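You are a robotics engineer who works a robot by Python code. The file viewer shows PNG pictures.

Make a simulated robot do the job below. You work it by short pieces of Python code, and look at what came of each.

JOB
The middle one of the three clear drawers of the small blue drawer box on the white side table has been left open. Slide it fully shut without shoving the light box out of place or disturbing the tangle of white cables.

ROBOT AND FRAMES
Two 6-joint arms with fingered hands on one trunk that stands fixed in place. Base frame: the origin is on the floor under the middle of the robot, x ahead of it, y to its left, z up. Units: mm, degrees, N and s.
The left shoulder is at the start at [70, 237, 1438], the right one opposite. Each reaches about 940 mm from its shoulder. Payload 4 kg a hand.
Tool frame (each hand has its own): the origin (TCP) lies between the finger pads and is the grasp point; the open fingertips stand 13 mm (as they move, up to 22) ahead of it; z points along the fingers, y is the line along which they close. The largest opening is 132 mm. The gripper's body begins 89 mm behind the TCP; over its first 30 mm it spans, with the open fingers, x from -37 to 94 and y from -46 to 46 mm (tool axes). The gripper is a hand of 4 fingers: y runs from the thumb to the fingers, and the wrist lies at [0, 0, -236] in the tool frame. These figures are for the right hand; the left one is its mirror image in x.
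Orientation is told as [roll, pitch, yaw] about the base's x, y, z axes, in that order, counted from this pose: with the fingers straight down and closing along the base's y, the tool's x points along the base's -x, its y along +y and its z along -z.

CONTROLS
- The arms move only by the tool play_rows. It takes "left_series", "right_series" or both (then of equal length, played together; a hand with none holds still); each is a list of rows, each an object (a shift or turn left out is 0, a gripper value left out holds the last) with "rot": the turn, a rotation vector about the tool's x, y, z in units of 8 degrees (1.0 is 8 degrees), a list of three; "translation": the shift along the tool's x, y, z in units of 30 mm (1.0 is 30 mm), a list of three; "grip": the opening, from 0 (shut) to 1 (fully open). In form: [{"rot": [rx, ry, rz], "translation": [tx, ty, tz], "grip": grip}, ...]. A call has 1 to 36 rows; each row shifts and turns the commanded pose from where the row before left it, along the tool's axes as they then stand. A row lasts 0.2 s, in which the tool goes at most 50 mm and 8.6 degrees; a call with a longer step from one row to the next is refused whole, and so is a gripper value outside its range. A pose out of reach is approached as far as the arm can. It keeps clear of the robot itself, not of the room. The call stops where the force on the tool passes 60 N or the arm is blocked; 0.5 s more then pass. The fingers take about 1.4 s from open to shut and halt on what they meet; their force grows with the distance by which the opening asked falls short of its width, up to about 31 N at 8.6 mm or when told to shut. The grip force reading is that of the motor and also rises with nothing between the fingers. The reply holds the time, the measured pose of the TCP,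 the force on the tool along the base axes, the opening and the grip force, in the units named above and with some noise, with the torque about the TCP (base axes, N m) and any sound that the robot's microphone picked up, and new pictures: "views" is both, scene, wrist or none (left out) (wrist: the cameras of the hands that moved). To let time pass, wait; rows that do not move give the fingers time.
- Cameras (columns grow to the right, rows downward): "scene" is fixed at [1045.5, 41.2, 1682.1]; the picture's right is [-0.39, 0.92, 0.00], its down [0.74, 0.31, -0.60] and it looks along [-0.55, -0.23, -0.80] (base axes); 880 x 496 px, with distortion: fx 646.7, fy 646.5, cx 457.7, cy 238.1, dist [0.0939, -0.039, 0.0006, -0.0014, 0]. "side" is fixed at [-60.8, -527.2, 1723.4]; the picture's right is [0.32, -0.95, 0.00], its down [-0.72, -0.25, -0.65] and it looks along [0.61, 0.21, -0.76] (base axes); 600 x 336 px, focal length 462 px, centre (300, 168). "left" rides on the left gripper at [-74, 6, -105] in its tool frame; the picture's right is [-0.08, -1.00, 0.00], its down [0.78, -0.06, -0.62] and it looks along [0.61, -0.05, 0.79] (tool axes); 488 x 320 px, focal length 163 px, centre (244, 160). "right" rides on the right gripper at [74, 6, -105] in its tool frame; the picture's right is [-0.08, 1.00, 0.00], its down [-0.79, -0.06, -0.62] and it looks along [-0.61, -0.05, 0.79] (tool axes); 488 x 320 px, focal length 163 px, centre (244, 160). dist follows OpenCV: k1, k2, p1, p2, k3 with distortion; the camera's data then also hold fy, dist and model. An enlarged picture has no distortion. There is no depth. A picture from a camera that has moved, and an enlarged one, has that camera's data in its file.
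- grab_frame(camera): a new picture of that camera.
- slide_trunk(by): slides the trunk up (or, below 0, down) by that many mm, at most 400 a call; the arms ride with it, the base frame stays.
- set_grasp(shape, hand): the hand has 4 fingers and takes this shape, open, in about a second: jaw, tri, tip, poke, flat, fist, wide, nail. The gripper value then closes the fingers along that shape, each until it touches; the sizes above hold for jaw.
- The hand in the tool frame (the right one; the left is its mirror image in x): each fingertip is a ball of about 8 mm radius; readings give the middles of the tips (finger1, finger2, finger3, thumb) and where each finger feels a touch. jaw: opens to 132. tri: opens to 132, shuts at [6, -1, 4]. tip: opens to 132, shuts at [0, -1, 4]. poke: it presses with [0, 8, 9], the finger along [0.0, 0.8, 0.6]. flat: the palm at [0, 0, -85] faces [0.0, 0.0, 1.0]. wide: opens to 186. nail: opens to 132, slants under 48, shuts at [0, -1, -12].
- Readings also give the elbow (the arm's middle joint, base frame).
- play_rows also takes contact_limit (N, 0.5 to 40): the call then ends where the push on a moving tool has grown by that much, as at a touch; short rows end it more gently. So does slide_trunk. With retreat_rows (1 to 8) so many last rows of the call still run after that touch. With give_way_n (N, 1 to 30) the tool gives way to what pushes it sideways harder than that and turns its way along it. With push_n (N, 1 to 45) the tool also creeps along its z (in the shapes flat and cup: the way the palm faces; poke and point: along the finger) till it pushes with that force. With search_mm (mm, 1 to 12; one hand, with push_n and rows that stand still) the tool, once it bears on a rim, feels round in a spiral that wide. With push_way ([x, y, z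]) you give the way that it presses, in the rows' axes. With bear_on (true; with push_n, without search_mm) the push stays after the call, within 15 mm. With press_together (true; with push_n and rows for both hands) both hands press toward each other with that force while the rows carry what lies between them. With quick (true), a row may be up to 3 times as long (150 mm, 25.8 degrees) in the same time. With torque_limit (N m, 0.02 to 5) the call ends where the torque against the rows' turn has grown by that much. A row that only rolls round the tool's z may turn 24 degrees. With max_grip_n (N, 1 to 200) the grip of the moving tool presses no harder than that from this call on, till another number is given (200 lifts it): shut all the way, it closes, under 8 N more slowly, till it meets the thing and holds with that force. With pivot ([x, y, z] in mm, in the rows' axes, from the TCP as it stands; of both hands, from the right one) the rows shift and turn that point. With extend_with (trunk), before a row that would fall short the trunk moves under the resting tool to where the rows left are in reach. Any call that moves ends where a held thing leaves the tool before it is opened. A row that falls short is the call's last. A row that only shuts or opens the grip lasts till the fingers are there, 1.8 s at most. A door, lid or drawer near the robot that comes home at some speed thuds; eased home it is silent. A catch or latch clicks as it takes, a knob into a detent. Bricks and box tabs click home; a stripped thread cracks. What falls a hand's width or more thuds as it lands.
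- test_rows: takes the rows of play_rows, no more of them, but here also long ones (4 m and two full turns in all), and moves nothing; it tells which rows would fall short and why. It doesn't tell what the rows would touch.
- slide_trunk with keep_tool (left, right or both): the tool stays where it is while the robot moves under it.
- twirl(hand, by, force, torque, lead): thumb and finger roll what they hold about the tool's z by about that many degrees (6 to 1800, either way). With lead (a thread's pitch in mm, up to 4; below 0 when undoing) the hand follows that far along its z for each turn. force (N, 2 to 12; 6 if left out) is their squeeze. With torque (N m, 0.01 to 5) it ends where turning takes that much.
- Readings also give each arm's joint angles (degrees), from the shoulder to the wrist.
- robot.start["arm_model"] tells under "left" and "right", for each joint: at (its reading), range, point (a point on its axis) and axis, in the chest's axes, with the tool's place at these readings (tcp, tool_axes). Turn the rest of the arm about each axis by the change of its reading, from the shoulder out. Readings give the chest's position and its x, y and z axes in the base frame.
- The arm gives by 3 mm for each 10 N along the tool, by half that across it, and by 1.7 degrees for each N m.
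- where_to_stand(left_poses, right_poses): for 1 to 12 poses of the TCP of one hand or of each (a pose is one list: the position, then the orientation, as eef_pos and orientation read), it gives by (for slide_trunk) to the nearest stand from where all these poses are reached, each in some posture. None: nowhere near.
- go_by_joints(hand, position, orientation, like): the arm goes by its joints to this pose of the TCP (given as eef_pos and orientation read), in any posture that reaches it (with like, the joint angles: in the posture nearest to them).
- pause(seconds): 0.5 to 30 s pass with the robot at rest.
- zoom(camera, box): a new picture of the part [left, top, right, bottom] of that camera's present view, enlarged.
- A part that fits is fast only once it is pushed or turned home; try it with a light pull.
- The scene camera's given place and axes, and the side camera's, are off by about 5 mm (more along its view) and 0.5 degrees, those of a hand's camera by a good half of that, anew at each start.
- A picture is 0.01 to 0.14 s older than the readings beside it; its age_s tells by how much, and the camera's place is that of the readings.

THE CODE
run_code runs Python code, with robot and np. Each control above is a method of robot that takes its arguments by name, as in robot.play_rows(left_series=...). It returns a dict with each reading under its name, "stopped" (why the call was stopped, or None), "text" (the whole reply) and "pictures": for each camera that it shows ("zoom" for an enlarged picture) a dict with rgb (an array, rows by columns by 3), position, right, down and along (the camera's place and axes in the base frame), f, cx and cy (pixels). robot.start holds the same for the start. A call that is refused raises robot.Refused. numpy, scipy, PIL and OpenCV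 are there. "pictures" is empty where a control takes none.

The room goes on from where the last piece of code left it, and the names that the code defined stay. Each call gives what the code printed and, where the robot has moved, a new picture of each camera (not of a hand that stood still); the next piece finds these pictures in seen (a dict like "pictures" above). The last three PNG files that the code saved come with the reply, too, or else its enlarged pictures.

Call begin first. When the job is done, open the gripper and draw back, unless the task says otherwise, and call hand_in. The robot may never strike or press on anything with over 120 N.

Request:
begin()

```text
The code runs in /workdir/runs/start0.
t: 0.0
left_eef_pos: [699.7, 236.6, 999.2]
left_orientation: [0.0, 0.0, 0.0]
left_force: [-0.6, 0.4, -0.6]
left_ft_torque: [-0.03, 0.0, -0.01]
left_gripper_width: 131.8
left_gripper_force: 0.1
left_shape: jaw
left_fingertips: [[-22.5, 73.8, 4.7], [0.0, 73.8, 4.7], [23.1, 73.9, 4.8], [0.6, -75.9, 3.6]]
left_joint angles: [47.7, 0.0, 0.0, 50.4, 0.0, -98.1, 90.0]
left_elbow: [356.5, 238.9, 1218.0]
right_eef_pos: [239.7, -745.5, 901.0]
right_orientation: [0.0, 0.0, 0.0]
right_force: [-0.3, -0.4, -1.4]
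right_ft_torque: [0.01, 0.01, 0.04]
right_gripper_width: 131.8
right_gripper_force: 0.0
right_shape: jaw
right_fingertips: [[23.4, 74.1, 5.3], [-0.5, 73.5, 4.3], [-23.4, 74.4, 5.4], [-0.4, -75.0, 4.2]]
right_joint angles: [-48.2, 81.7, 0.0, 68.2, 105.9, -43.3, -122.4]
right_elbow: [49.2, -592.2, 1381.9]
trunk travel left (down, up): [-921.0, 19.0]
chest position: [0.0, -0.4, 1437.7]
chest axes: [[1.0, 0.0, -0.0003], [0.0, 1.0, 0.0001], [0.0003, -0.0001, 1.0]]
at 0 s; pictures: scene, right, left, side
```

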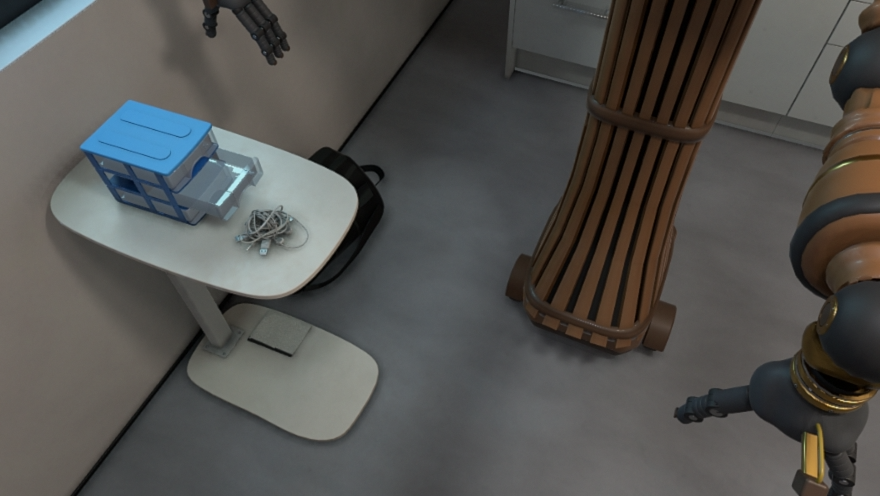

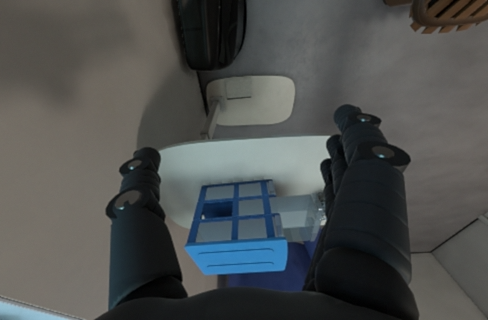

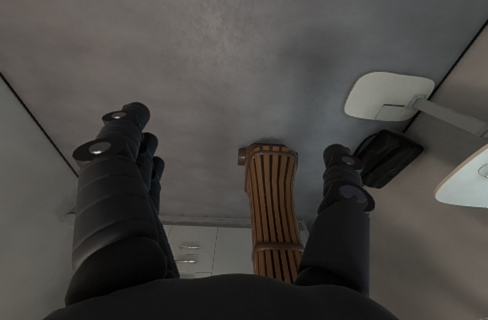

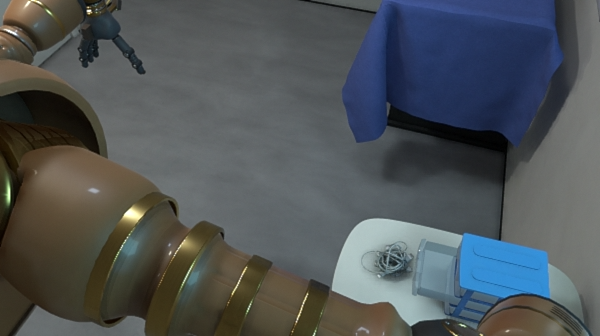

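```python
import json
from PIL import Image
print(robot.start.keys())
for k,v in robot.start['pictures'].items():
    print(k,{a:(b if a!='rgb' else b.shape) for a,b in v.items()})
print(robot.start['arm_model'])
z1=robot.zoom(camera='scene',box=[60,80,340,280])
z2=robot.zoom(camera='side',box=[340,200,580,336])
z3=robot.zoom(camera='right',box=[160,150,360,300])
for z in (z1,z2,z3):
    v=z['pictures']['zoom']; print({a:(b if a!='rgb' else b.shape) for a,b in v.items()})
```

```text
dict_keys(['stopped', 'text', 't', 'left_eef_pos', 'left_orientation', 'left_force', 'left_ft_torque', 'left_gripper_width', 'left_gripper_force', 'left_shape', 'left_fingertips', 'left_joint angles', 'left_elbow', 'right_eef_pos', 'right_orientation', 'right_force', 'right_ft_torque', 'right_gripper_width', 'right_gripper_force', 'right_shape', 'right_fingertips', 'right_joint angles', 'right_elbow', 'trunk travel left (down, up)', 'chest position', 'chest axes', 'pictures', 'arm_model'])
scene {'position': array([1045.5,   41.2, 1682.1]), 'right': array([-0.391 ,  0.9204,  0.    ]), 'down': array([ 0.7372,  0.3132, -0.5987]), 'along': array([-0.5511, -0.2341, -0.8009]), 'f': 646.7, 'cx': 457.7, 'cy': 238.1, 'fy': 646.5, 'dist': array([ 0.0939, -0.039 ,  0.0006, -0.0014,  0.    ]), 'model': 'radial', 'age_s': 0.033, 'rgb': (496, 880, 3)}
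right {'position': array([ 164.9, -740.1, 1007.4]), 'right': array([ 7.870e-02,  9.969e-01, -5.000e-04]), 'down': array([ 0.7853, -0.0617,  0.616 ]), 'along': array([ 0.6141, -0.0488, -0.7877]), 'f': 163.4, 'cx': 244.0, 'cy': 160.0, 'age_s': 0.045, 'rgb': (320, 488, 3)}
left {'position': array([ 773.4,  241.9, 1107.2]), 'right': array([ 7.780e-02, -9.969e-01, -3.000e-04]), 'down': array([-0.7853, -0.0616,  0.6161]), 'along': array([-0.6143, -0.0477, -0.7876]), 'f': 163.4, 'cx': 244.0, 'cy': 160.0, 'age_s': 0.027, 'rgb': (320, 488, 3)}
side {'position': array([ -60.8, -527.2, 1723.4]), 'right': array([ 0.3243, -0.946 ,  0.    ]), 'down': array([-0.7194, -0.2466, -0.6493]), 'along': array([ 0.6142,  0.2106, -0.7605]), 'f': 461.6, 'cx': 300.0, 'cy': 168.0, 'age_s': 0.045, 'rgb': (336, 600, 3)}
{'left': {'at': [47.68, -0.01, 0.0, 50.42, -0.02, -98.09, 89.98], 'range': [[-66.0, 170.0], [-23.0, 147.0], [0.0, 0.0], [2.0, 144.0], [-164.0, 164.0], [-115.0, 115.0], [-172.0, 172.0]], 'point': [[69.6, 163.9, 0.3], [69.6, 236.9, 0.2], [149.1, 236.9, -72.1], [355.7, 236.8, -217.9], [468.3, 236.8, -233.4], [698.3, 236.8, -200.6], [698.3, 236.8, -255.6]], 'axis': [[0.0, -1.0, 0.0001], [0.6731, 0.0001, 0.7395], [0.0, 0.0, 0.0], [-0.0001, -1.0, 0.0002], [-0.99, 0.0001, -0.1411], [0.0, -1.0, -0.0002], [-0.0004, -0.0002, 1.0]], 'slides': [False, False, False, False, False, False, False], 'tcp': [698.4, 236.8, -437.0], 'tool_axes': [[-1.0, 0.0004, -0.0004], [0.0004, 1.0, 0.0002], [0.0004, 0.0002, -1.0]]}, 'right': {'at': [-48.21, 81.73, 0.0, 68.2, 105.89, -43.31, -122.39], 'range': [[-66.0, 170.0], [-23.0, 147.0], [0.0, 0.0], [2.0, 144.0], [-164.0, 164.0], [-115.0, 115.0], [-172.0, 172.0]], 'point': [[69.6, -163.6, 0.3], [69.6, -236.6, 0.3], [58.1, -343.0, -10.0], [52.0, -591.2, -57.3], [104.5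, -660.2, -131.0], [239.0, -745.5, -300.0], [239.0, -745.5, -355.0]], 'axis': [[0.0, -1.0, 0.0001], [-0.6667, 0.0001, 0.7454], [0.0, 0.0, 0.0], [0.7376, -0.1438, 0.6598], [0.5792, -0.3676, -0.7276], [-0.5358, -0.8443, 0.0], [0.0, 0.0, -1.0]], 'slides': [False, False, False, False, False, False, False], 'tcp': [239.0, -745.5, -536.4], 'tool_axes': [[-1.0, 0.0001, 0.0], [0.0001, 1.0, 0.0], [0.0, 0.0, -1.0]]}}
{'position': array([1045.5,   41.2, 1682.1]), 'right': array([-0.391 ,  0.9204,  0.    ]), 'down': array([ 0.7372,  0.3132, -0.5987]), 'along': array([-0.5511, -0.2341, -0.8009]), 'f': 1620.1, 'cx': 1069.1, 'cy': 392.8, 'age_s': 0.033, 'rgb': (497, 880, 3)}
{'position': array([ -60.8, -527.2, 1723.4]), 'right': array([ 0.3243, -0.946 ,  0.    ]), 'down': array([-0.7194, -0.2466, -0.6493]), 'along': array([ 0.6142,  0.2106, -0.7605]), 'f': 1140.4, 'cx': -95.3, 'cy': -79.1, 'age_s': 0.045, 'rgb': (336, 600, 3)}
{'position': array([ 164.9, -740.1, 1007.4]), 'right': array([ 7.870e-02,  9.969e-01, -5.000e-04]), 'down': array([ 0.7853, -0.0617,  0.616 ]), 'along': array([ 0.6141, -0.0488, -0.7877]), 'f': 348.6, 'cx': 209.9, 'cy': 21.3, 'age_s': 0.045, 'rgb': (320, 488, 3)}
at 0 s; pictures: 002_zoom.png, 003_zoom.png, 004_zoom.png
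```

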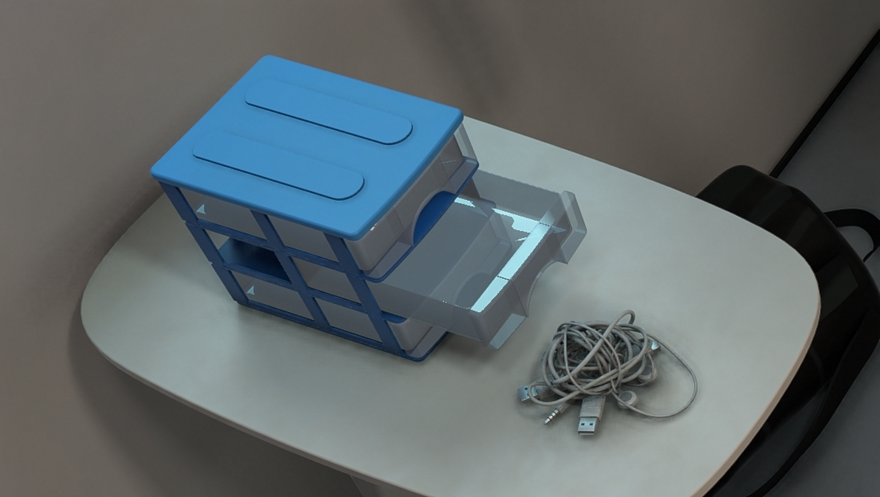

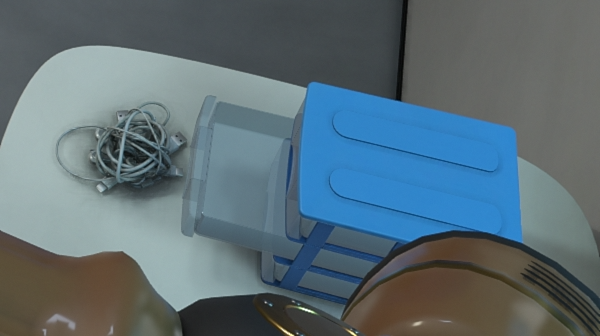

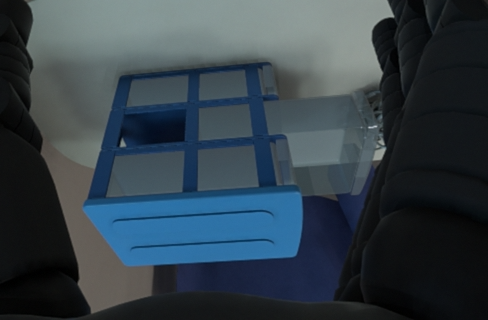

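```python
Z1=z1['pictures']['zoom'];Z2=z2['pictures']['zoom'];Z3=z3['pictures']['zoom']
def ray(c,u,v):
    d=np.array(c['along'])+np.array(c['right'])*(u-c['cx'])/c['f']+np.array(c['down'])*(v-c['cy'])/c['f']
    return np.array(c['position'],float),d/np.linalg.norm(d)
def tri(*obs):
    A=np.zeros((3,3));b=np.zeros(3);R=[]
    for c,u,v in obs:
        p,d=ray(c,u,v);M=np.eye(3)-np.outer(d,d);A+=M;b+=M@p;R.append((p,M))
    x=np.linalg.solve(A,b)
    return x.round(1),[round(float(np.linalg.norm(M@(x-p))),1) for p,M in R]
def onz(c,u,v,z):
    p,d=ray(c,u,v);return (p+d*(z-p[2])/d[2]).round(1)
def proj(c,P):
    q=np.array(P,float)-c['position'];w=q@c['along']
    return np.array([c['cx']+c['f']*(q@c['right'])/w,c['cy']+c['f']*(q@c['down'])/w])
print('back x+',tri((Z1,151,173),(Z2,516,128),(Z3,125,266)))
print('front x+',tri((Z1,355,237),(Z2,309,81),(Z3,298,256)))
print('front x-',tri((Z1,465,111),(Z2,299,215),(Z3,302,193)))
print('back x-',tri((Z1,267,54),(Z3,83,205)))
print('drawer front top x+',tri((Z1,481,316),(Z2,208,96)))
print('drawer front top x-',tri((Z1,572,192),(Z2,183,198)))
print('cable',tri((Z1,598,360),(Z2,135,150)))
print('bottom front x-',tri((Z2,262,282),(Z3,272,62)))
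print('usb',tri((Z1,587,427),(Z2,121,113)))
for c,b,n in (('scene',[160,130,290,240],'a'),('side',[400,220,490,320],'b'),('right',[255,170,335,255],'c')):
    globals()['ZZ'+n]=robot.zoom(camera=c,box=b)['pictures']['zoom']
```

```text
back x+ (array([ 566.9, -854. ,  881.2]), [4.8, 2.1, 3.9])
front x+ (array([ 560.4, -684.2,  879.9]), [2.0, 1.0, 1.0])
front x- (array([ 430.8, -690.2,  879.6]), [3.0, 0.7, 2.4])
back x- (array([ 436.6, -859.3,  879.7]), [2.4, 2.4])
drawer front top x+ (array([ 553.5, -607.7,  825.5]), [2.2, 2.2])
drawer front top x- (array([ 438.8, -604.1,  838.2]), [0.4, 0.4])
cable (array([ 516.8, -556.9,  758.6]), [3.2, 3.2])
bottom front x- (array([ 437.4, -694.3,  736.6]), [0.3, 0.3])
usb (array([ 562.6, -537.9,  744.3]), [1.1, 1.1])
at 0 s; pictures: 005_zoom.png, 006_zoom.png, 007_zoom.png
```

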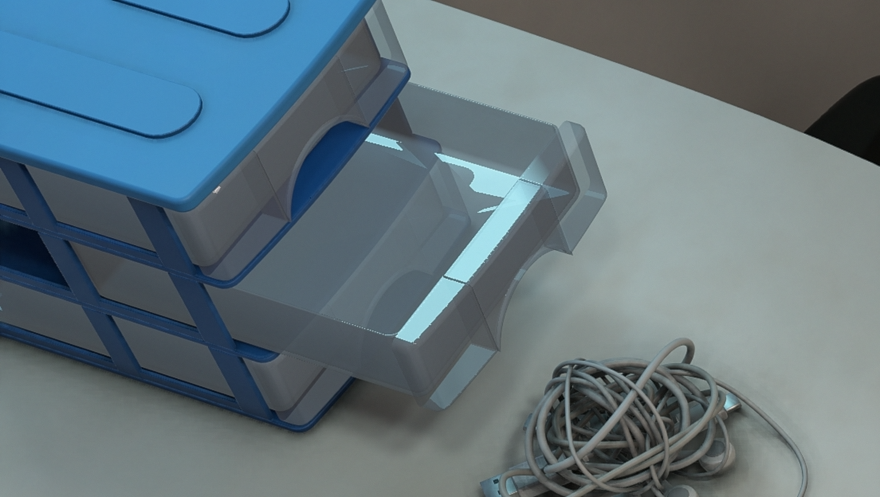

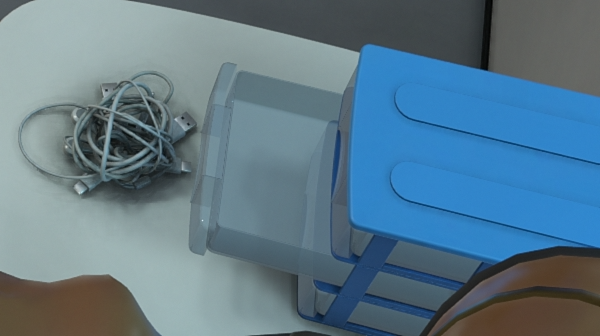

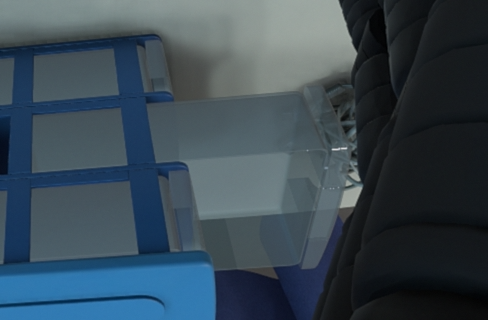

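```python
S=robot.start['pictures']['scene']
print('wall',onz(S,75,490,0),onz(S,345,145,0))
r=robot.set_grasp(shape='poke',hand='right');print(r['text'])
robot.zoom(camera='scene',box=[150,0,350,112])
```

```text
wall [  992.5 -1027.1     0. ] [-340.9 -993.4    0. ]
t: 1.6
left_eef_pos: [699.7, 236.6, 999.2]
left_orientation: [0.0, 0.0, 0.0]
left_force: [-0.2, -0.2, -0.4]
left_ft_torque: [-0.01, -0.01, 0.01]
left_gripper_width: 131.8
left_gripper_force: 0.1
left_shape: jaw
left_fingertips: [[-22.5, 73.8, 4.7], [0.0, 73.8, 4.7], [23.1, 73.9, 4.8], [0.6, -75.9, 3.6]]
left_joint angles: [47.7, 0.0, 0.0, 50.4, 0.0, -98.1, 90.0]
left_elbow: [356.5, 238.9, 1218.0]
right_eef_pos: [239.7, -745.6, 901.0]
right_orientation: [0.0, 0.0, 0.0]
right_force: [-0.1, -0.3, 0.5]
right_ft_torque: [0.01, -0.03, 0.01]
right_gripper_width: 0.2
right_gripper_force: 0.0
right_shape: poke
right_fingertips: [[22.9, 8.8, -31.5], [0.1, 10.6, -28.2], [-23.7, 8.8, -30.9], [0.0, 5.0, 2.6]]
right_joint angles: [-48.2, 81.7, 0.0, 68.2, 105.9, -43.3, -122.4]
right_elbow: [49.2, -592.2, 1381.9]
trunk travel left (down, up): [-921.0, 19.0]
chest position: [0.0, -0.4, 1437.7]
chest axes: [[1.0, 0.0, -0.0003], [0.0, 1.0, 0.0001], [0.0003, -0.0001, 1.0]]
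at 2 s; pictures: scene, right, side, 009_zoom.png
```

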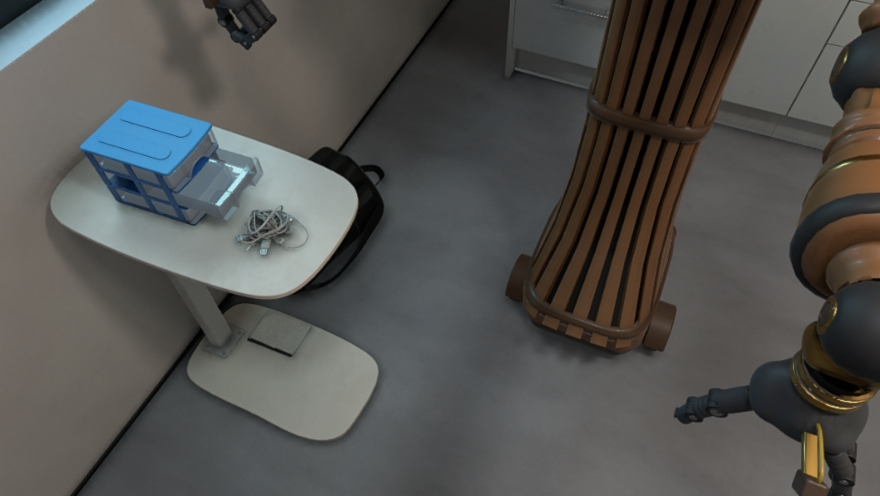

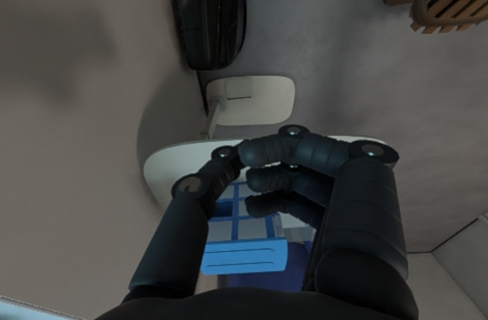

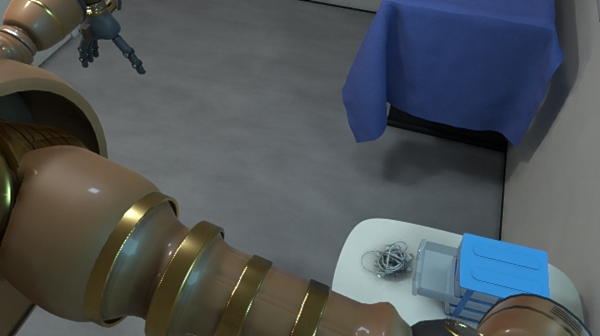

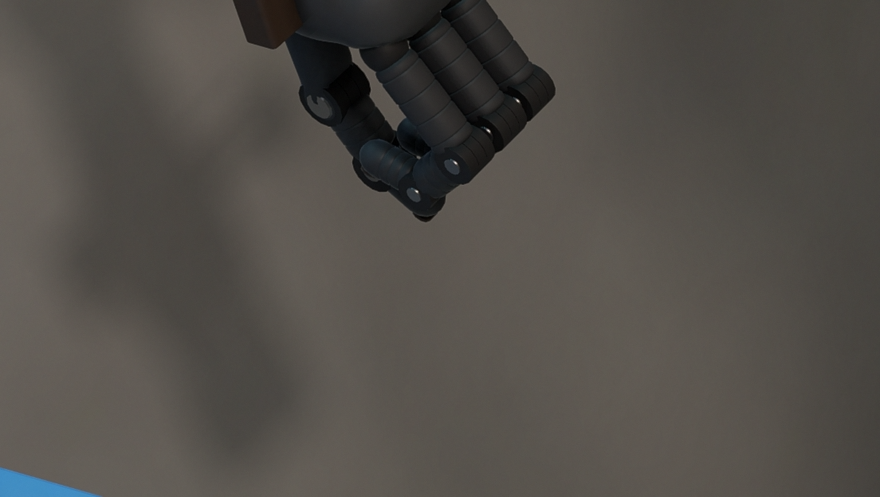

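```python
from scipy.spatial.transform import Rotation as Ro
R0=np.diag([-1.,1,-1])
def RM(o): return Ro.from_euler('xyz',o,degrees=True).as_matrix()@R0
def rows_to(p0,o0,p1,o1,step=30,astep=6,grip=None,n=None):
    p0=np.array(p0,float);p1=np.array(p1,float);A=RM(o0);B=RM(o1)
    rv=Ro.from_matrix(A.T@B).as_rotvec()
    n=n or int(max(1,np.ceil(np.linalg.norm(p1-p0)/step),np.ceil(np.degrees(np.linalg.norm(rv))/astep)))
    out=[];R=A
    for i in range(n):
        row={'translation':list(map(float,R.T@((p1-p0)/n)/30)),'rot':list(map(float,np.degrees(rv)/n/8))}
        if grip is not None: row['grip']=grip
        out.append(row);R=R@Ro.from_rotvec(rv/n).as_matrix()
    return out
def brief(r):
    print({k:r[k] for k in r if k.startswith('right') or k in('t','stopped')})
r=robot.set_grasp(shape='jaw',hand='right');brief(r)
O=[-65,0,2]
print(robot.where_to_stand(right_poses=[[490,-520,980]+O,[493,-600,887]+O,[496,-715,887]+O]))
rw=rows_to(r['right_eef_pos'],r['right_orientation'],[280,-640,1020],[0,0,0])+rows_to([280,-640,1020],[0,0,0],[490,-540,1000],O,step=20,astep=5)
print(len(rw));print(robot.test_rows(right_series=rw)['text'])
```

```text
{'stopped': None, 't': 2.5, 'right_eef_pos': [239.7, -745.5, 900.9], 'right_orientation': [0.0, 0.0, 0.0], 'right_force': [0.0, -0.3, -0.1], 'right_ft_torque': [0.01, 0.02, 0.04], 'right_gripper_width': 129.8, 'right_gripper_force': 0.1, 'right_shape': 'jaw', 'right_fingertips': [[23.8, 68.6, 6.3], [0.4, 69.8, 6.2], [-22.6, 69.1, 6.4], [-0.4, -72.2, 4.5]], 'right_joint angles': [-48.2, 81.7, 0.0, 68.2, 105.9, -43.3, -122.4], 'right_elbow': [49.2, -592.2, 1381.9]}
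{'stopped': None, 'text': 'by: -200.0', 'by': -200.0, 'pictures': {}}
20
right hand would fall short: row 1, 2, 3, 4, 5, 6 (row 1: the arm can't take that pose from this posture; short by 21.0 mm and 0.0 degrees; another posture of the arm reaches the last pose; with extend_with the robot looks for a place from which the rows are in reach)
right fingertips at the last pose, as now bent (base frame): [[466.0, -517.0, 936.0], [489.0, -516.0, 935.0], [512.0, -515.0, 936.0], [491.0, -575.0, 1064.0]]
at 2 s; pictures: scene, right, side
```

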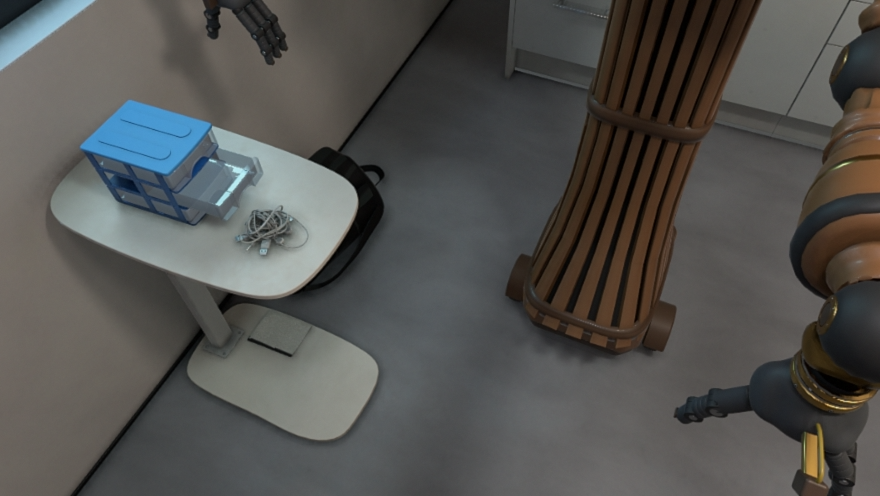

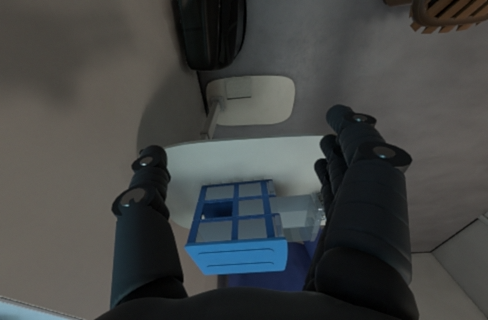

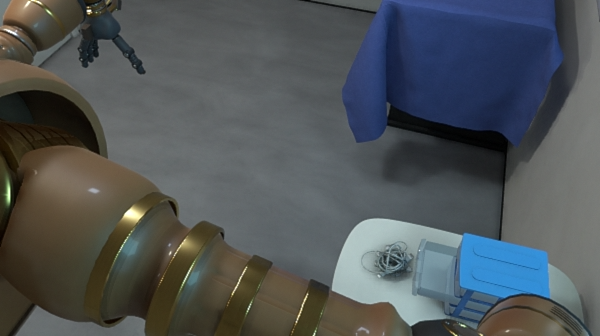

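```python
p0=r['right_eef_pos'];o0=r['right_orientation']
cands={
'a':[([300,-600,930],[-15,0,0]),([340,-520,1000],[-40,0,0]),([490,-540,1000],O)],
'b':[([310,-700,901],[0,0,0]),([330,-560,980],[-20,0,0]),([490,-540,1000],O)],
'c':[([240,-620,901],[0,0,0]),([330,-520,1000],[-30,0,0]),([490,-540,1000],O)],
'd':[([280,-740,960],[-25,0,0]),([330,-620,1020],[-50,0,0]),([490,-540,1000],O)],
}
RW={}
for k,c in cands.items():
    rw=[];p,o=p0,o0
    for q,oo in c:
        rw+=rows_to(p,o,q,oo,step=22,astep=5);p,o=q,oo
    RW[k]=rw
    print(k,len(rw),robot.test_rows(right_series=rw)['text'])
```

```text
a 21 right hand would fall short: row 1, 2, 3, 4, 5, 6, 7, 8, 9, 10, 11, 12, 13, 14 (row 1: the arm can't take that pose from this posture; short by 10.0 mm and 1.0 degrees; another posture of the arm reaches the last pose; with extend_with the robot looks for a place from which the rows are in reach)
right fingertips at the last pose, as now bent (base frame): [[466.0, -517.0, 936.0], [489.0, -516.0, 935.0], [512.0, -516.0, 936.0], [491.0, -575.0, 1064.0]]
b 22 right hand would fall short: row 7, 8, 9, 10, 11, 12 (row 7: the arm can't take that pose from this posture; short by 10.0 mm and 1.0 degrees; another posture of the arm reaches the last pose; with extend_with the robot looks for a place from which the rows are in reach)
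right fingertips at the last pose, as now bent (base frame): [[466.0, -517.0, 936.0], [489.0, -516.0, 935.0], [512.0, -516.0, 936.0], [491.0, -575.0, 1064.0]]
c 22 right hand would fall short: row 1, 2, 3, 4, 5, 6, 7, 8, 9, 10, 11, 12, 13, 14 (row 1: the arm can't take that pose from this posture; short by 8.0 mm and 0.0 degrees; another posture of the arm reaches the last pose; with extend_with the robot looks for a place from which the rows are in reach)
right fingertips at the last pose, as now bent (base frame): [[466.0, -517.0, 936.0], [489.0, -516.0, 935.0], [512.0, -516.0, 936.0], [491.0, -575.0, 1064.0]]
d 21 right hand would fall short: row 1, 2, 3, 4, 5, 6, 7, 8, 9, 10, 11, 12 (row 1: the arm can't take that pose from this posture; short by 10.0 mm and 3.0 degrees; another posture of the arm reaches the last pose; with extend_with the robot looks for a place from which the rows are in reach)
right fingertips at the last pose, as now bent (base frame): [[466.0, -517.0, 936.0], [489.0, -516.0, 935.0], [512.0, -516.0, 936.0], [491.0, -575.0, 1064.0]]
at 2 s; pictures: scene, side
```

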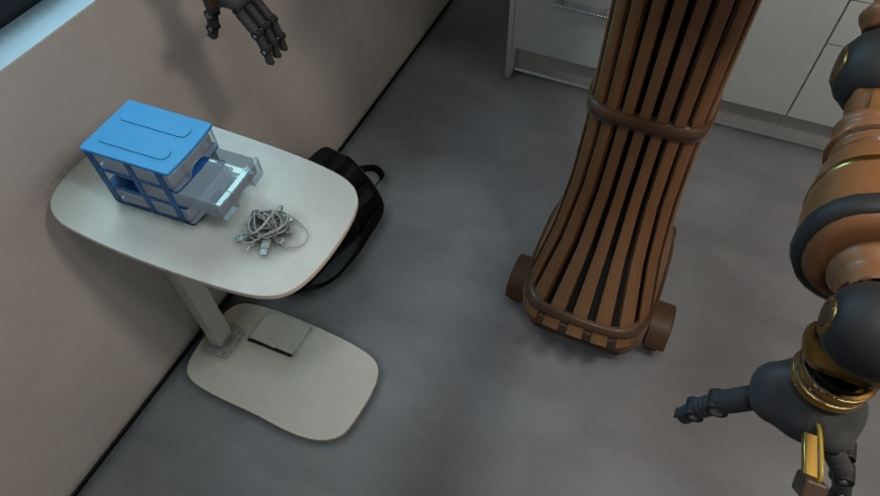

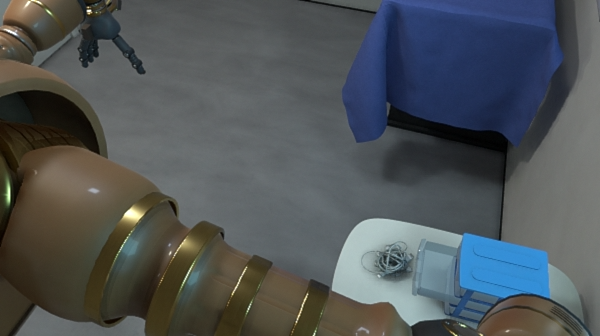

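```python
from scipy.optimize import least_squares
M=robot.start['arm_model']['right']
def fk(q,ch=np.array([0,-0.4,1437.7])):
    R=np.eye(3);t=np.zeros(3);pts=[]
    for i in range(7):
        a=np.array(M['axis'][i]);p=np.array(M['point'][i]);pts.append(R@p+t+ch)
        if np.linalg.norm(a)<.5: continue
        Q=Ro.from_rotvec(a/np.linalg.norm(a)*np.radians(q[i]-M['at'][i])).as_matrix()
        t=R@(p-Q@p)+t;R=R@Q
    return R@np.array(M['tcp'])+t+ch,R@np.array(M['tool_axes']).T,pts
idx=[0,1,3,4,5,6]
lo=np.array([M['range'][i][0] for i in idx]);hi=np.array([M['range'][i][1] for i in idx])
def ik(p,o,q0,dz=0):
    ch=np.array([0,-0.4,1437.7+dz])
    def full(x): q=np.zeros(7);q[idx]=x;return q
    def f(x):
        P,R,_=fk(full(x),ch);return np.r_[P-p,300*Ro.from_matrix(R.T@RM(o)).as_rotvec()]
    s=least_squares(f,np.clip(np.array(q0)[idx],lo+.1,hi-.1),bounds=(lo,hi));return full(s.x).round(1),round(float(np.linalg.norm(s.fun)),1),fk(full(s.x),ch)[2][3].round()
q0=r['right_joint angles']
rng=np.random.default_rng(0)
for dz in (0,-100,-200):
  for p in ([490,-540,1000],[493,-600,887],[496,-715,887]):
    sols=[]
    for k in range(12):
        g=np.zeros(7);g[idx]=rng.uniform(lo,hi)
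        s=ik(np.array(p),O,q0 if k==0 else g,dz)
        if s[1]<2 and not any(np.abs(s[0]-u[0]).max()<3 for u in sols): sols.append(s)
    print(dz,p,[(s[0].tolist(),s[2].tolist()) for s in sols])
q=q0
for p,o in (([280,-740,901],[0,0,0]),([330,-720,901],[0,0,0]),([330,-650,901],[0,0,0]),([350,-600,920],[0,0,0]),([400,-560,1000],[0,0,0]),([490,-540,1000],O)):
    s=ik(np.array(p),o,q);q=s[0];print(p,s)
```

```text
0 [490, -540, 1000] [([6.4, 13.1, 0.0, 89.5, 128.2, 90.6, 83.7], [140.0, -318.0, 1095.0]), ([6.4, 13.1, 0.0, 89.6, -51.8, -90.6, -96.3], [140.0, -318.0, 1095.0])]
0 [493, -600, 887] [([11.3, 15.9, 0.0, 62.3, -51.5, -75.1, -79.8], [168.0, -335.0, 1106.0]), ([11.3, 15.9, 0.0, 62.3, 128.5, 75.1, 100.2], [168.0, -335.0, 1106.0])]
0 [496, -715, 887] [([18.6, 25.2, 0.0, 45.5, -46.4, -62.9, -77.0], [203.0, -389.0, 1141.0]), ([18.6, 25.2, 0.0, 45.4, 133.5, 62.9, 103.0], [203.0, -389.0, 1141.0])]
-100 [490, -540, 1000] [([8.9, 16.5, 0.0, 103.0, 130.5, 100.5, 71.2], [154.0, -339.0, 1003.0]), ([8.9, 16.5, 0.0, 103.0, -49.5, -100.5, -108.8], [154.0, -339.0, 1003.0])]
-100 [493, -600, 887] [([7.4, 20.3, 0.0, 83.4, 135.3, 86.6, 87.1], [144.0, -361.0, 1009.0]), ([7.4, 20.3, 0.0, 83.4, -44.7, -86.7, -93.0], [144.0, -361.0, 1009.0])]
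-100 [496, -715, 887] [([11.1, 31.8, 0.0, 70.8, -34.2, -76.9, -90.2], [159.0, -426.0, 1045.0]), ([11.1, 31.8, 0.0, 70.8, 145.8, 76.8, 89.8], [159.0, -426.0, 1045.0])]
-200 [490, -540, 1000] [([15.7, 19.9, 0.0, 111.8, -49.0, -109.8, -121.5], [191.0, -359.0, 922.0]), ([15.7, 19.9, 0.0, 111.8, 131.1, 109.7, 58.6], [191.0, -359.0, 922.0])]
-200 [493, -600, 887] [([8.5, 25.6, 0.0, 97.6, -39.8, -97.7, -103.5], [148.0, -392.0, 923.0]), ([8.5, 25.6, 0.0, 97.6, 140.2, 97.7, 76.5], [149.0, -392.0, 923.0])]
-200 [496, -715, 887] [([9.8, 39.6, 0.0, 85.9, 154.6, 88.6, 82.0], [148.0, -465.0, 971.0]), ([9.8, 39.6, 0.0, 85.9, -25.4, -88.6, -98.0], [148.0, -465.0, 971.0])]
[280, -740, 901] (array([ -28.8,   72.1,    0. ,   65.5,   86.9,  -56.7, -118.2]), 0.0, array([  44., -578., 1326.]))
[330, -720, 901] (array([ -14.1,   64.7,    0. ,   64.4,   73. ,  -66.5, -115.2]), 0.0, array([  63., -561., 1282.]))
[330, -650, 901] (array([-25.2,  68.7,   0. ,  80.9,  73. , -61.8, -99.6]), 0.0, array([  42., -571., 1307.]))
[350, -600, 920] (array([-25. ,  69.3,   0. ,  90.3,  69.2, -65.2, -89.7]), 0.0, array([  45., -572., 1310.]))
[400, -560, 1000] (array([-16.3,  72.7,   0. ,  98.6,  70.5, -76.4, -81.6]), 0.0, array([  70., -579., 1327.]))
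[490, -540, 1000] (array([  6.4,  13.1,   0. ,  89.6, -51.8, -90.6, -96.3]), 0.0, array([ 140., -318., 1095.]))
at 2 s; pictures: none, as the robot has not moved
```

```python
def path(p,o,c,step=25,astep=5):
    rw=[]
    for q,oo in c:
        rw+=rows_to(p,o,q,oo,step=step,astep=astep);p,o=q,oo
    return rw
c=[([325,-720,905],[0,0,0]),([345,-680,960],[0,0,0]),([430,-600,1020],[0,0,0]),([500,-540,1020],[-30,0,0]),([490,-540,1000],O)]
rw=path(p0,o0,c)
print(len(rw),robot.test_rows(right_series=rw)['text'])
q=q0;p,o=p0,o0
for pp,oo in c:
    for a in (.33,.66,1):
        s=ik(np.array(p)*(1-a)+np.array(pp)*a,np.array(o)*(1-a)+np.array(oo)*a,q);q=s[0];print(s)
    p,o=pp,oo
```

```text
27 every row is in reach
right fingertips at the last pose, as now bent (base frame): [[466.0, -517.0, 935.0], [489.0, -516.0, 934.0], [512.0, -516.0, 935.0], [491.0, -575.0, 1063.0]]
(array([ -35.8,   75.8,    0. ,   67.9,   92.6,  -51.9, -117.6]), 0.0, array([  43., -584., 1348.]))
(array([ -25.9,   71. ,    0. ,   67.1,   83.3,  -58.9, -115.4]), 0.0, array([  47., -576., 1319.]))
(array([ -16.8,   66.5,    0. ,   65.8,   75.3,  -65.2, -114.4]), 0.0, array([  58., -565., 1292.]))
(array([ -21. ,   70.5,    0. ,   71.2,   78.5,  -63.9, -109.8]), 0.0, array([  56., -575., 1315.]))
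(array([ -25.8,   75.5,    0. ,   76. ,   82.6,  -61.6, -105.5]), 0.0, array([  59., -584., 1344.]))
(array([ -33.4,   83.5,    0. ,   80.5,   89.9,  -56.1, -101.5]), 0.0, array([  73., -593., 1387.]))
(array([-24.4,  79.6,   0. ,  84.3,  82.2, -64.7, -96.2]), 0.0, array([  71., -589., 1366.]))
(array([-14.2,  73.6,   0. ,  87.1,  74.3, -75. , -92.9]), 0.0, array([  75., -581., 1332.]))
(array([ -4.1,  66.8,   0. ,  89.1,  66.8, -85.6, -90.8]), 0.0, array([  91., -566., 1295.]))
(array([  2.7,  56.1,   0. ,  94.2,  46.4, -95.6, -87.4]), 0.0, array([ 110., -534., 1240.]))
(array([   8.3,   44. ,    0. ,   96.6,   24.5, -103.8,  -90.1]), 0.0, array([ 138., -486., 1187.]))
(array([  12.4,   31.5,    0. ,   96.1,    1. , -106.9,  -96.2]), 0.0, array([ 166., -424., 1147.]))
(array([  10.3,   24.6,    0. ,   96.4,  -17.7, -103.3,  -99.3]), 0.0, array([ 159., -386., 1123.]))
(array([  8.1,  18.2,   0. ,  94.3, -35.2, -97.3, -99.8]), 0.0, array([ 149., -349., 1106.]))
(array([  6.4,  13.1,   0. ,  89.6, -51.8, -90.6, -96.3]), 0.0, array([ 140., -318., 1095.]))
at 2 s; pictures: scene, side
```

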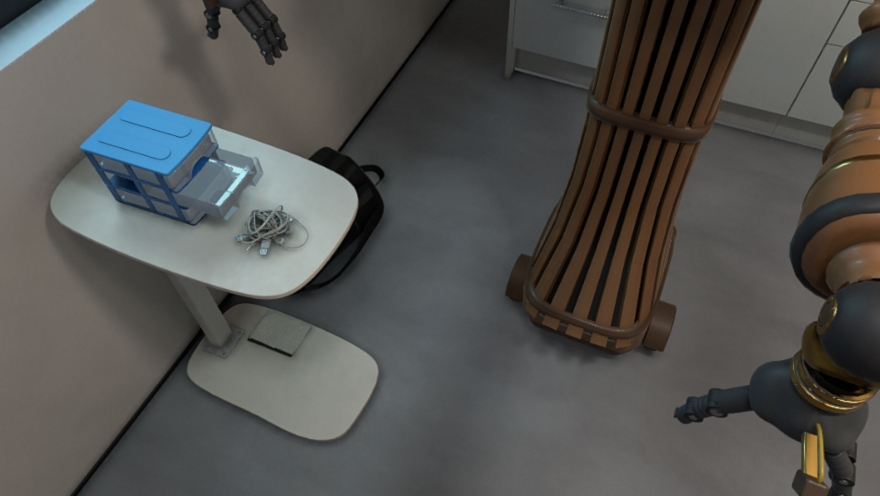

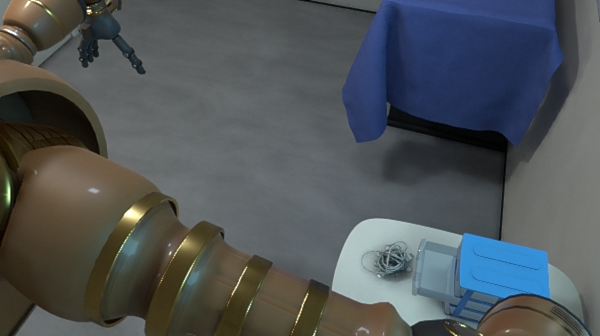

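```python
r=robot.play_rows(right_series=rw);brief(r)
A1=robot.zoom(camera='right',box=[180,60,440,260])['pictures']['zoom']
A2=robot.zoom(camera='scene',box=[60,80,340,280])['pictures']['zoom']
A3=robot.zoom(camera='side',box=[340,200,580,336])['pictures']['zoom']
```

```text
{'stopped': None, 't': 8.3, 'right_eef_pos': [489.1, -540.7, 1000.5], 'right_orientation': [-64.9, -0.2, 2.0], 'right_force': [0.5, 0.3, 0.1], 'right_ft_torque': [0.05, -0.01, 0.03], 'right_gripper_width': 132.1, 'right_gripper_force': 0.1, 'right_shape': 'jaw', 'right_fingertips': [[23.6, 73.6, 5.1], [0.8, 73.6, 5.5], [-22.7, 74.1, 4.8], [0.0, -75.9, 4.1]], 'right_joint angles': [6.2, 13.3, 0.0, 89.9, -51.4, -90.6, -96.3], 'right_elbow': [138.9, -317.9, 1094.5], "right joints allow a turn about the tool's z of": [260.0, -70.0]}
at 8 s; pictures: scene, right, side, 023_zoom.png, 024_zoom.png, 025_zoom.png
```

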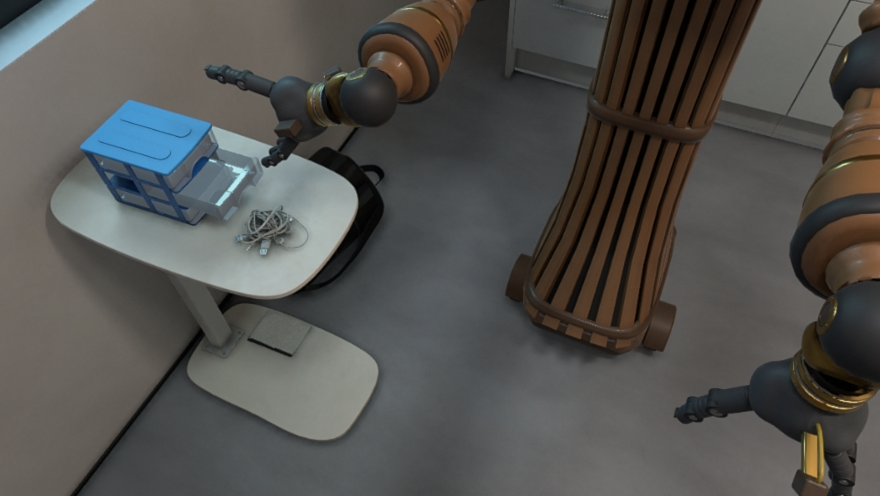

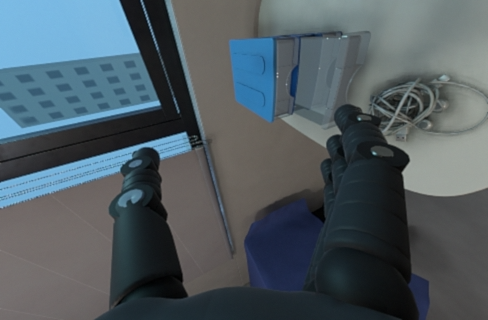

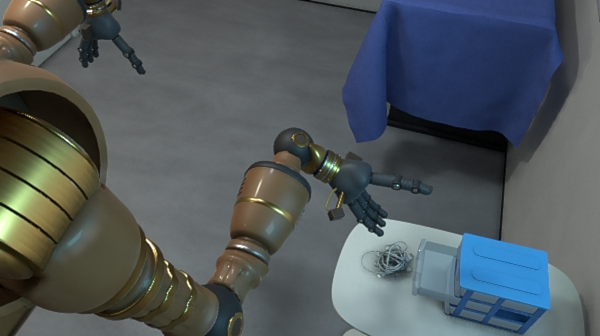

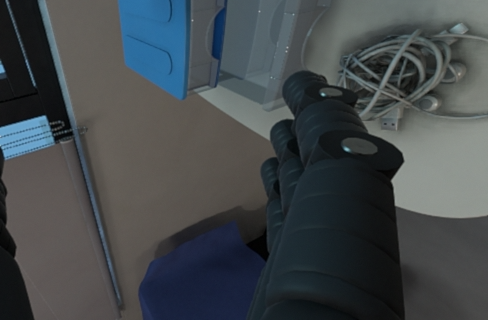

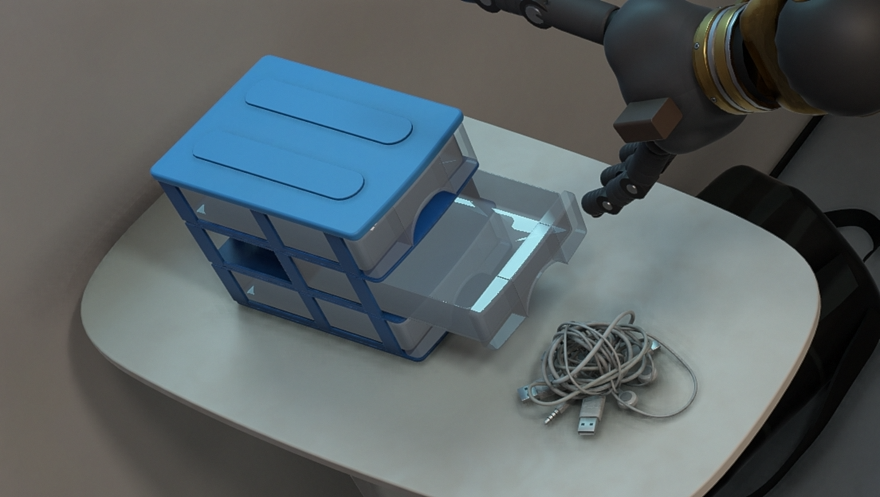

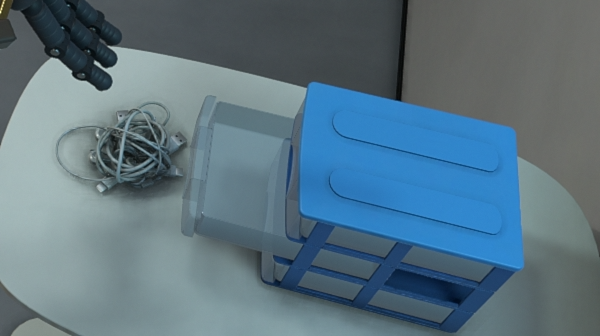

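```python
B1=robot.zoom(camera='right',box=[260,15,420,145])['pictures']['zoom']
def go(p,o=O,step=15,**kw):
    global r
    r=robot.play_rows(right_series=rows_to(r['right_eef_pos'],r['right_orientation'],p,o,step=step,astep=4),**kw);brief(r);return r
def tips(r): return (np.array(r['right_eef_pos'])+np.array(r['right_fingertips'])@RM(r['right_orientation']).T).round(1)
go([489,-555,925]);print(tips(r))
B2=robot.zoom(camera='right',box=[180,0,380,150])['pictures']['zoom']
def sv(c,n,rot=0,s=2):
    im=Image.fromarray(c['rgb']);im=im.resize((im.width*s,im.height*s),Image.LANCZOS).rotate(rot,expand=True);im.save(n)
sv(B1,'b1.png');sv(B2,'b2.png')
```

```text
{'stopped': None, 't': 10.2, 'right_eef_pos': [489.7, -553.8, 924.5], 'right_orientation': [-65.1, 0.4, 2.0], 'right_force': [0.4, 0.1, 0.4], 'right_ft_torque': [-0.02, 0.01, -0.01], 'right_gripper_width': 132.1, 'right_gripper_force': 0.0, 'right_shape': 'jaw', 'right_fingertips': [[23.6, 73.6, 5.1], [0.8, 73.6, 5.5], [-22.7, 74.1, 4.8], [0.0, -75.9, 4.1]], 'right_joint angles': [7.7, 12.5, 0.0, 75.0, -53.2, -82.4, -86.2], 'right_elbow': [146.8, -313.5, 1095.8], "right joints allow a turn about the tool's z of": [250.0, -80.0]}
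[[ 464.7 -528.3  855.8]
 [ 487.5 -527.9  855.4]
 [ 511.  -526.2  855.1]
 [ 491.4 -589.4  991.6]]
at 10 s; pictures: scene, right, side, b1.png, b2.png
```

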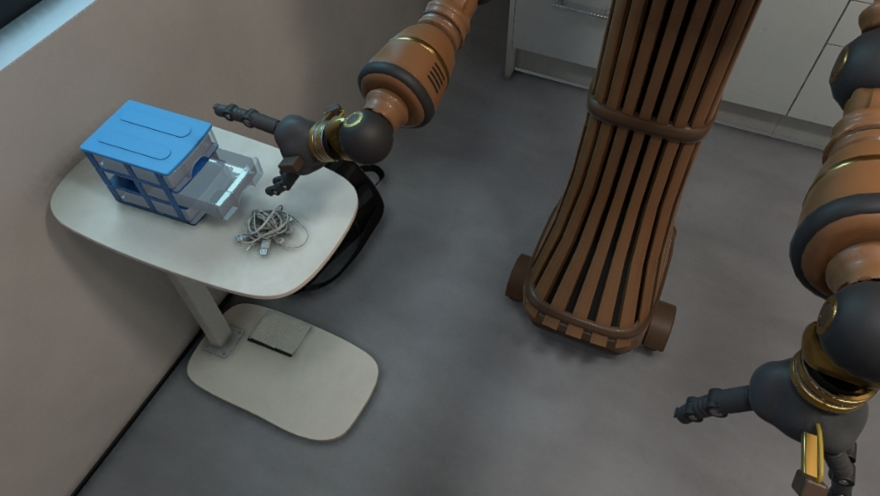

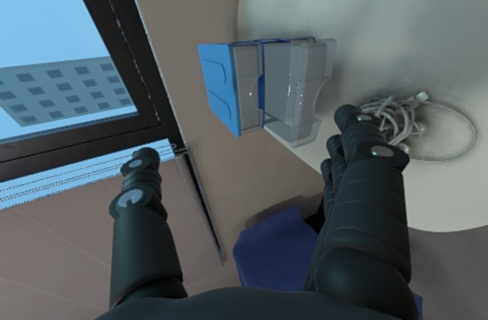

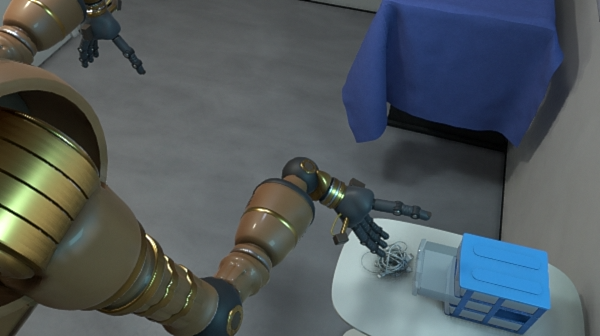

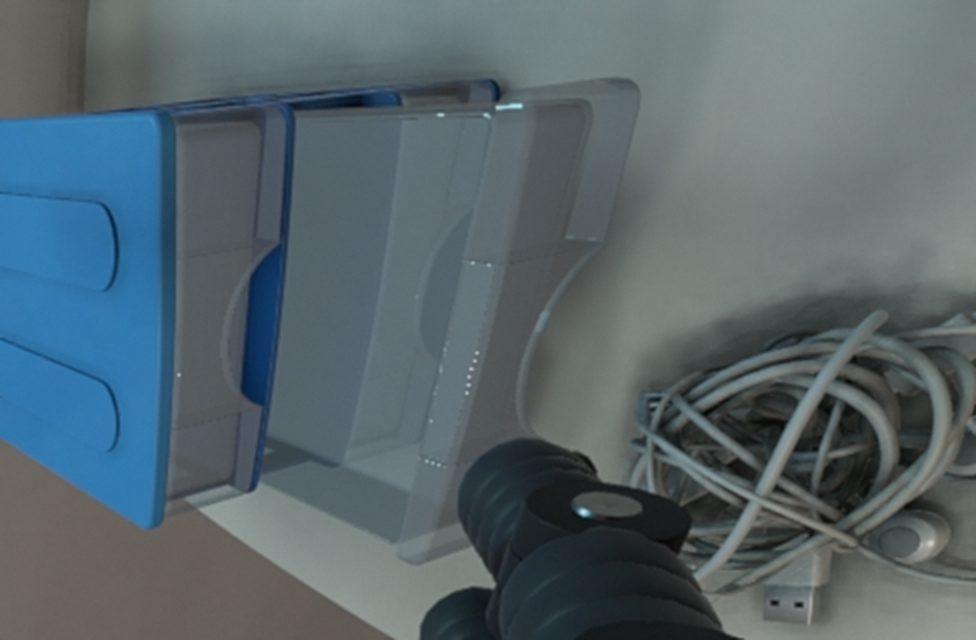

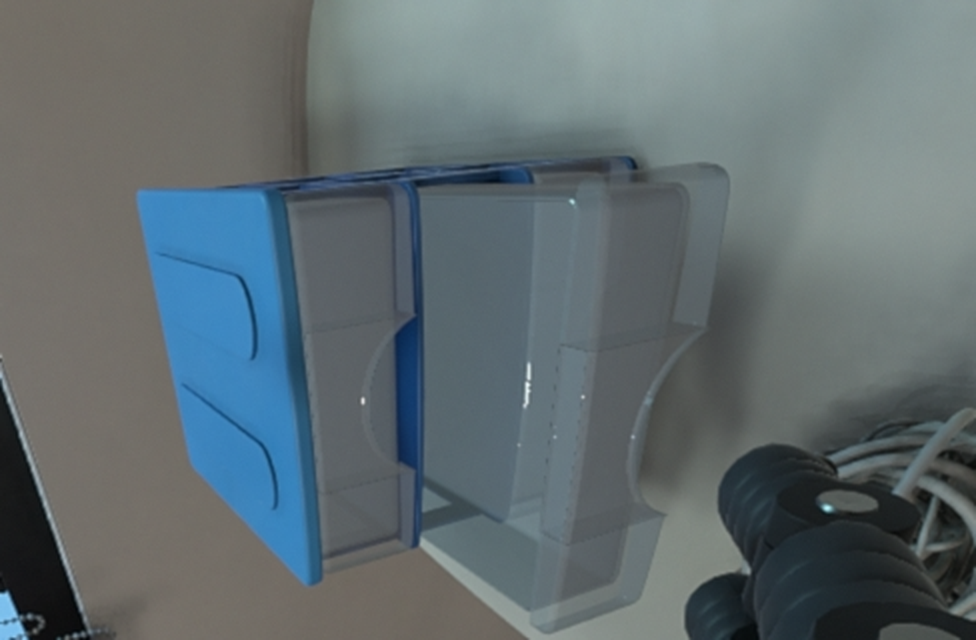

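```python
h=lambda c,u,v:(c,u/2,v/2)
print('arch x-',tri(h(B1,604,240),h(B2,708,327),(ZZa,574,253)))
print('arch x+',tri(h(B2,665,514),(ZZa,499,350)))
print('top in x-',tri(h(B1,466,262),h(B2,560,345),(ZZa,520,178)))
print('top out x-',tri(h(B1,492,264),h(B2,594,350),(ZZa,543,185)))
print('top in x+',tri(h(B1,421,459),h(B2,541,537),(ZZa,444,277)))
print('top out x+',tri(h(B1,447,465),h(B2,570,543),(ZZa,466,283)))
print('T arch x-',tri(h(B1,281,243),h(B2,415,315),(ZZa,367,127)))
print('T arch x+',tri(h(B1,262,405),h(B2,413,468),(ZZa,291,221)))
print('apex',tri(h(B1,532,335),h(B2,640,420),(ZZa,524,272)))
print('cable top',tri(h(B1,880,318),(ZZa,690,345)))
print('usb',tri(h(B1,788,605),(Z1,587,427),(Z2,121,113)))
```

```text
arch x- (array([ 464. , -605.5,  787.7]), [1.3, 0.2, 1.1])
arch x+ (array([ 518.4, -603.3,  787.2]), [0.1, 0.1])
top in x- (array([ 465.1, -617. ,  827.4]), [0.3, 0.3, 0.1])
top out x- (array([ 464.3, -607.7,  826.3]), [1.7, 1.4, 0.4])
top in x+ (array([ 519.9, -614.3,  827.3]), [0.4, 0.5, 0.2])
top out x+ (array([ 518.6, -605.4,  825.4]), [0.9, 1.7, 0.9])
T arch x- (array([ 468.8, -685.3,  832.2]), [0.4, 0.2, 0.4])
T arch x+ (array([ 521.4, -683. ,  832.7]), [0.7, 0.6, 1.3])
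apex (array([ 487.6, -609.7,  799.6]), [0.9, 0.7, 1.3])
cable top (array([ 475.3, -547.1,  768.7]), [0.3, 0.3])
usb (array([ 561.5, -538.6,  743.1]), [2.0, 0.9, 2.2])
at 10 s; pictures: none, as the robot has not moved
```

```python
import cv2
OFF=RM(O)@np.array([0.5,73.8,5.2])
D=np.array([0.04,-0.9992,0]);C0=np.array([491.3,-604.2,815.])
def tcp(s): return C0+D*(s-8)-OFF   # s: expected drawer travel
go(tcp(-12)+[0,0,15],step=12);go(tcp(-12),step=6);print(tips(r))
def look():
    a=robot.zoom(camera='scene',box=[60,80,340,280])['pictures']['zoom']
    b=robot.zoom(camera='side',box=[340,200,580,336])['pictures']['zoom']
    c=robot.zoom(camera='right',box=[230,30,430,200])['pictures']['zoom']
    return a,b,c
def shift(ref,cur,box,m=25):
    g=lambda c:cv2.GaussianBlur(c['rgb'].astype(np.float32),(0,0),1)
    l,t,rr,b=box;T=g(ref)[t:b,l:rr];I=g(cur)[max(t-m,0):b+m,max(l-m,0):rr+m]
    res=cv2.matchTemplate(I,T,cv2.TM_CCOEFF_NORMED);_,mx,_,(x,y)=cv2.minMaxLoc(res)
    def sub(a,b,c): return 0.5*(a-c)/(a-2*b+c)
    try: dx=sub(*res[y,x-1:x+2]);dy=sub(*res[y-1:y+2,x])
    except Exception: dx=dy=0
    return round(float(x+dx-(l-max(l-m,0))),2),round(float(y+dy-(t-max(t-m,0))),2),round(mx,3)
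def check(L):
    print('box scene px(0.75mm)',shift(A2,L[0],(140,150,300,310)),'box side px(0.95mm)',shift(A3,L[1],(440,200,535,300)),'cable',shift(A2,L[0],(510,370,640,445)))
L=look();check(L)
p=robot.pause(seconds=1);print(p['right_force'],p['right_ft_torque'])
```

```text
{'stopped': None, 't': 12.0, 'right_eef_pos': [492.1, -612.4, 898.8], 'right_orientation': [-65.0, -0.2, 2.0], 'right_force': [-1.3, -0.3, 0.3], 'right_ft_torque': [0.01, -0.03, -0.02], 'right_gripper_width': 132.1, 'right_gripper_force': 0.1, 'right_shape': 'jaw', 'right_fingertips': [[23.6, 73.6, 5.1], [0.8, 73.6, 5.5], [-22.7, 74.1, 4.8], [0.0, -75.9, 4.1]], 'right_joint angles': [10.4, 17.8, 0.0, 65.0, -49.1, -75.7, -81.4], 'right_elbow': [159.5, -347.0, 1108.4], "right joints allow a turn about the tool's z of": [250.0, -90.0]}
{'stopped': None, 't': 12.9, 'right_eef_pos': [492.1, -611.5, 884.9], 'right_orientation': [-65.0, -0.2, 2.0], 'right_force': [-0.5, 0.0, -0.1], 'right_ft_torque': [-0.01, 0.0, -0.01], 'right_gripper_width': 132.1, 'right_gripper_force': 0.0, 'right_shape': 'jaw', 'right_fingertips': [[23.6, 73.6, 5.1], [0.8, 73.6, 5.5], [-22.7, 74.1, 4.8], [0.0, -75.9, 4.1]], 'right_joint angles': [11.5, 16.9, 0.0, 61.1, -50.6, -74.0, -79.1], 'right_elbow': [168.0, -340.8, 1109.9], "right joints allow a turn about the tool's z of": [250.0, -90.0]}
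[[ 467.8 -585.8  816. ]
 [ 490.6 -585.4  815.9]
 [ 514.1 -583.8  815.8]
 [ 493.1 -647.3  952. ]]
box scene px(0.75mm) (0.0, -0.0, 1.0) box side px(0.95mm) (0.0, 0.01, 1.0) cable (0.03, 0.03, 0.997)
[0.5, 0.1, -0.1] [-0.03, -0.02, 0.01]
at 14 s; pictures: scene, right, side, 033_zoom.png, 034_zoom.png, 035_zoom.png
```

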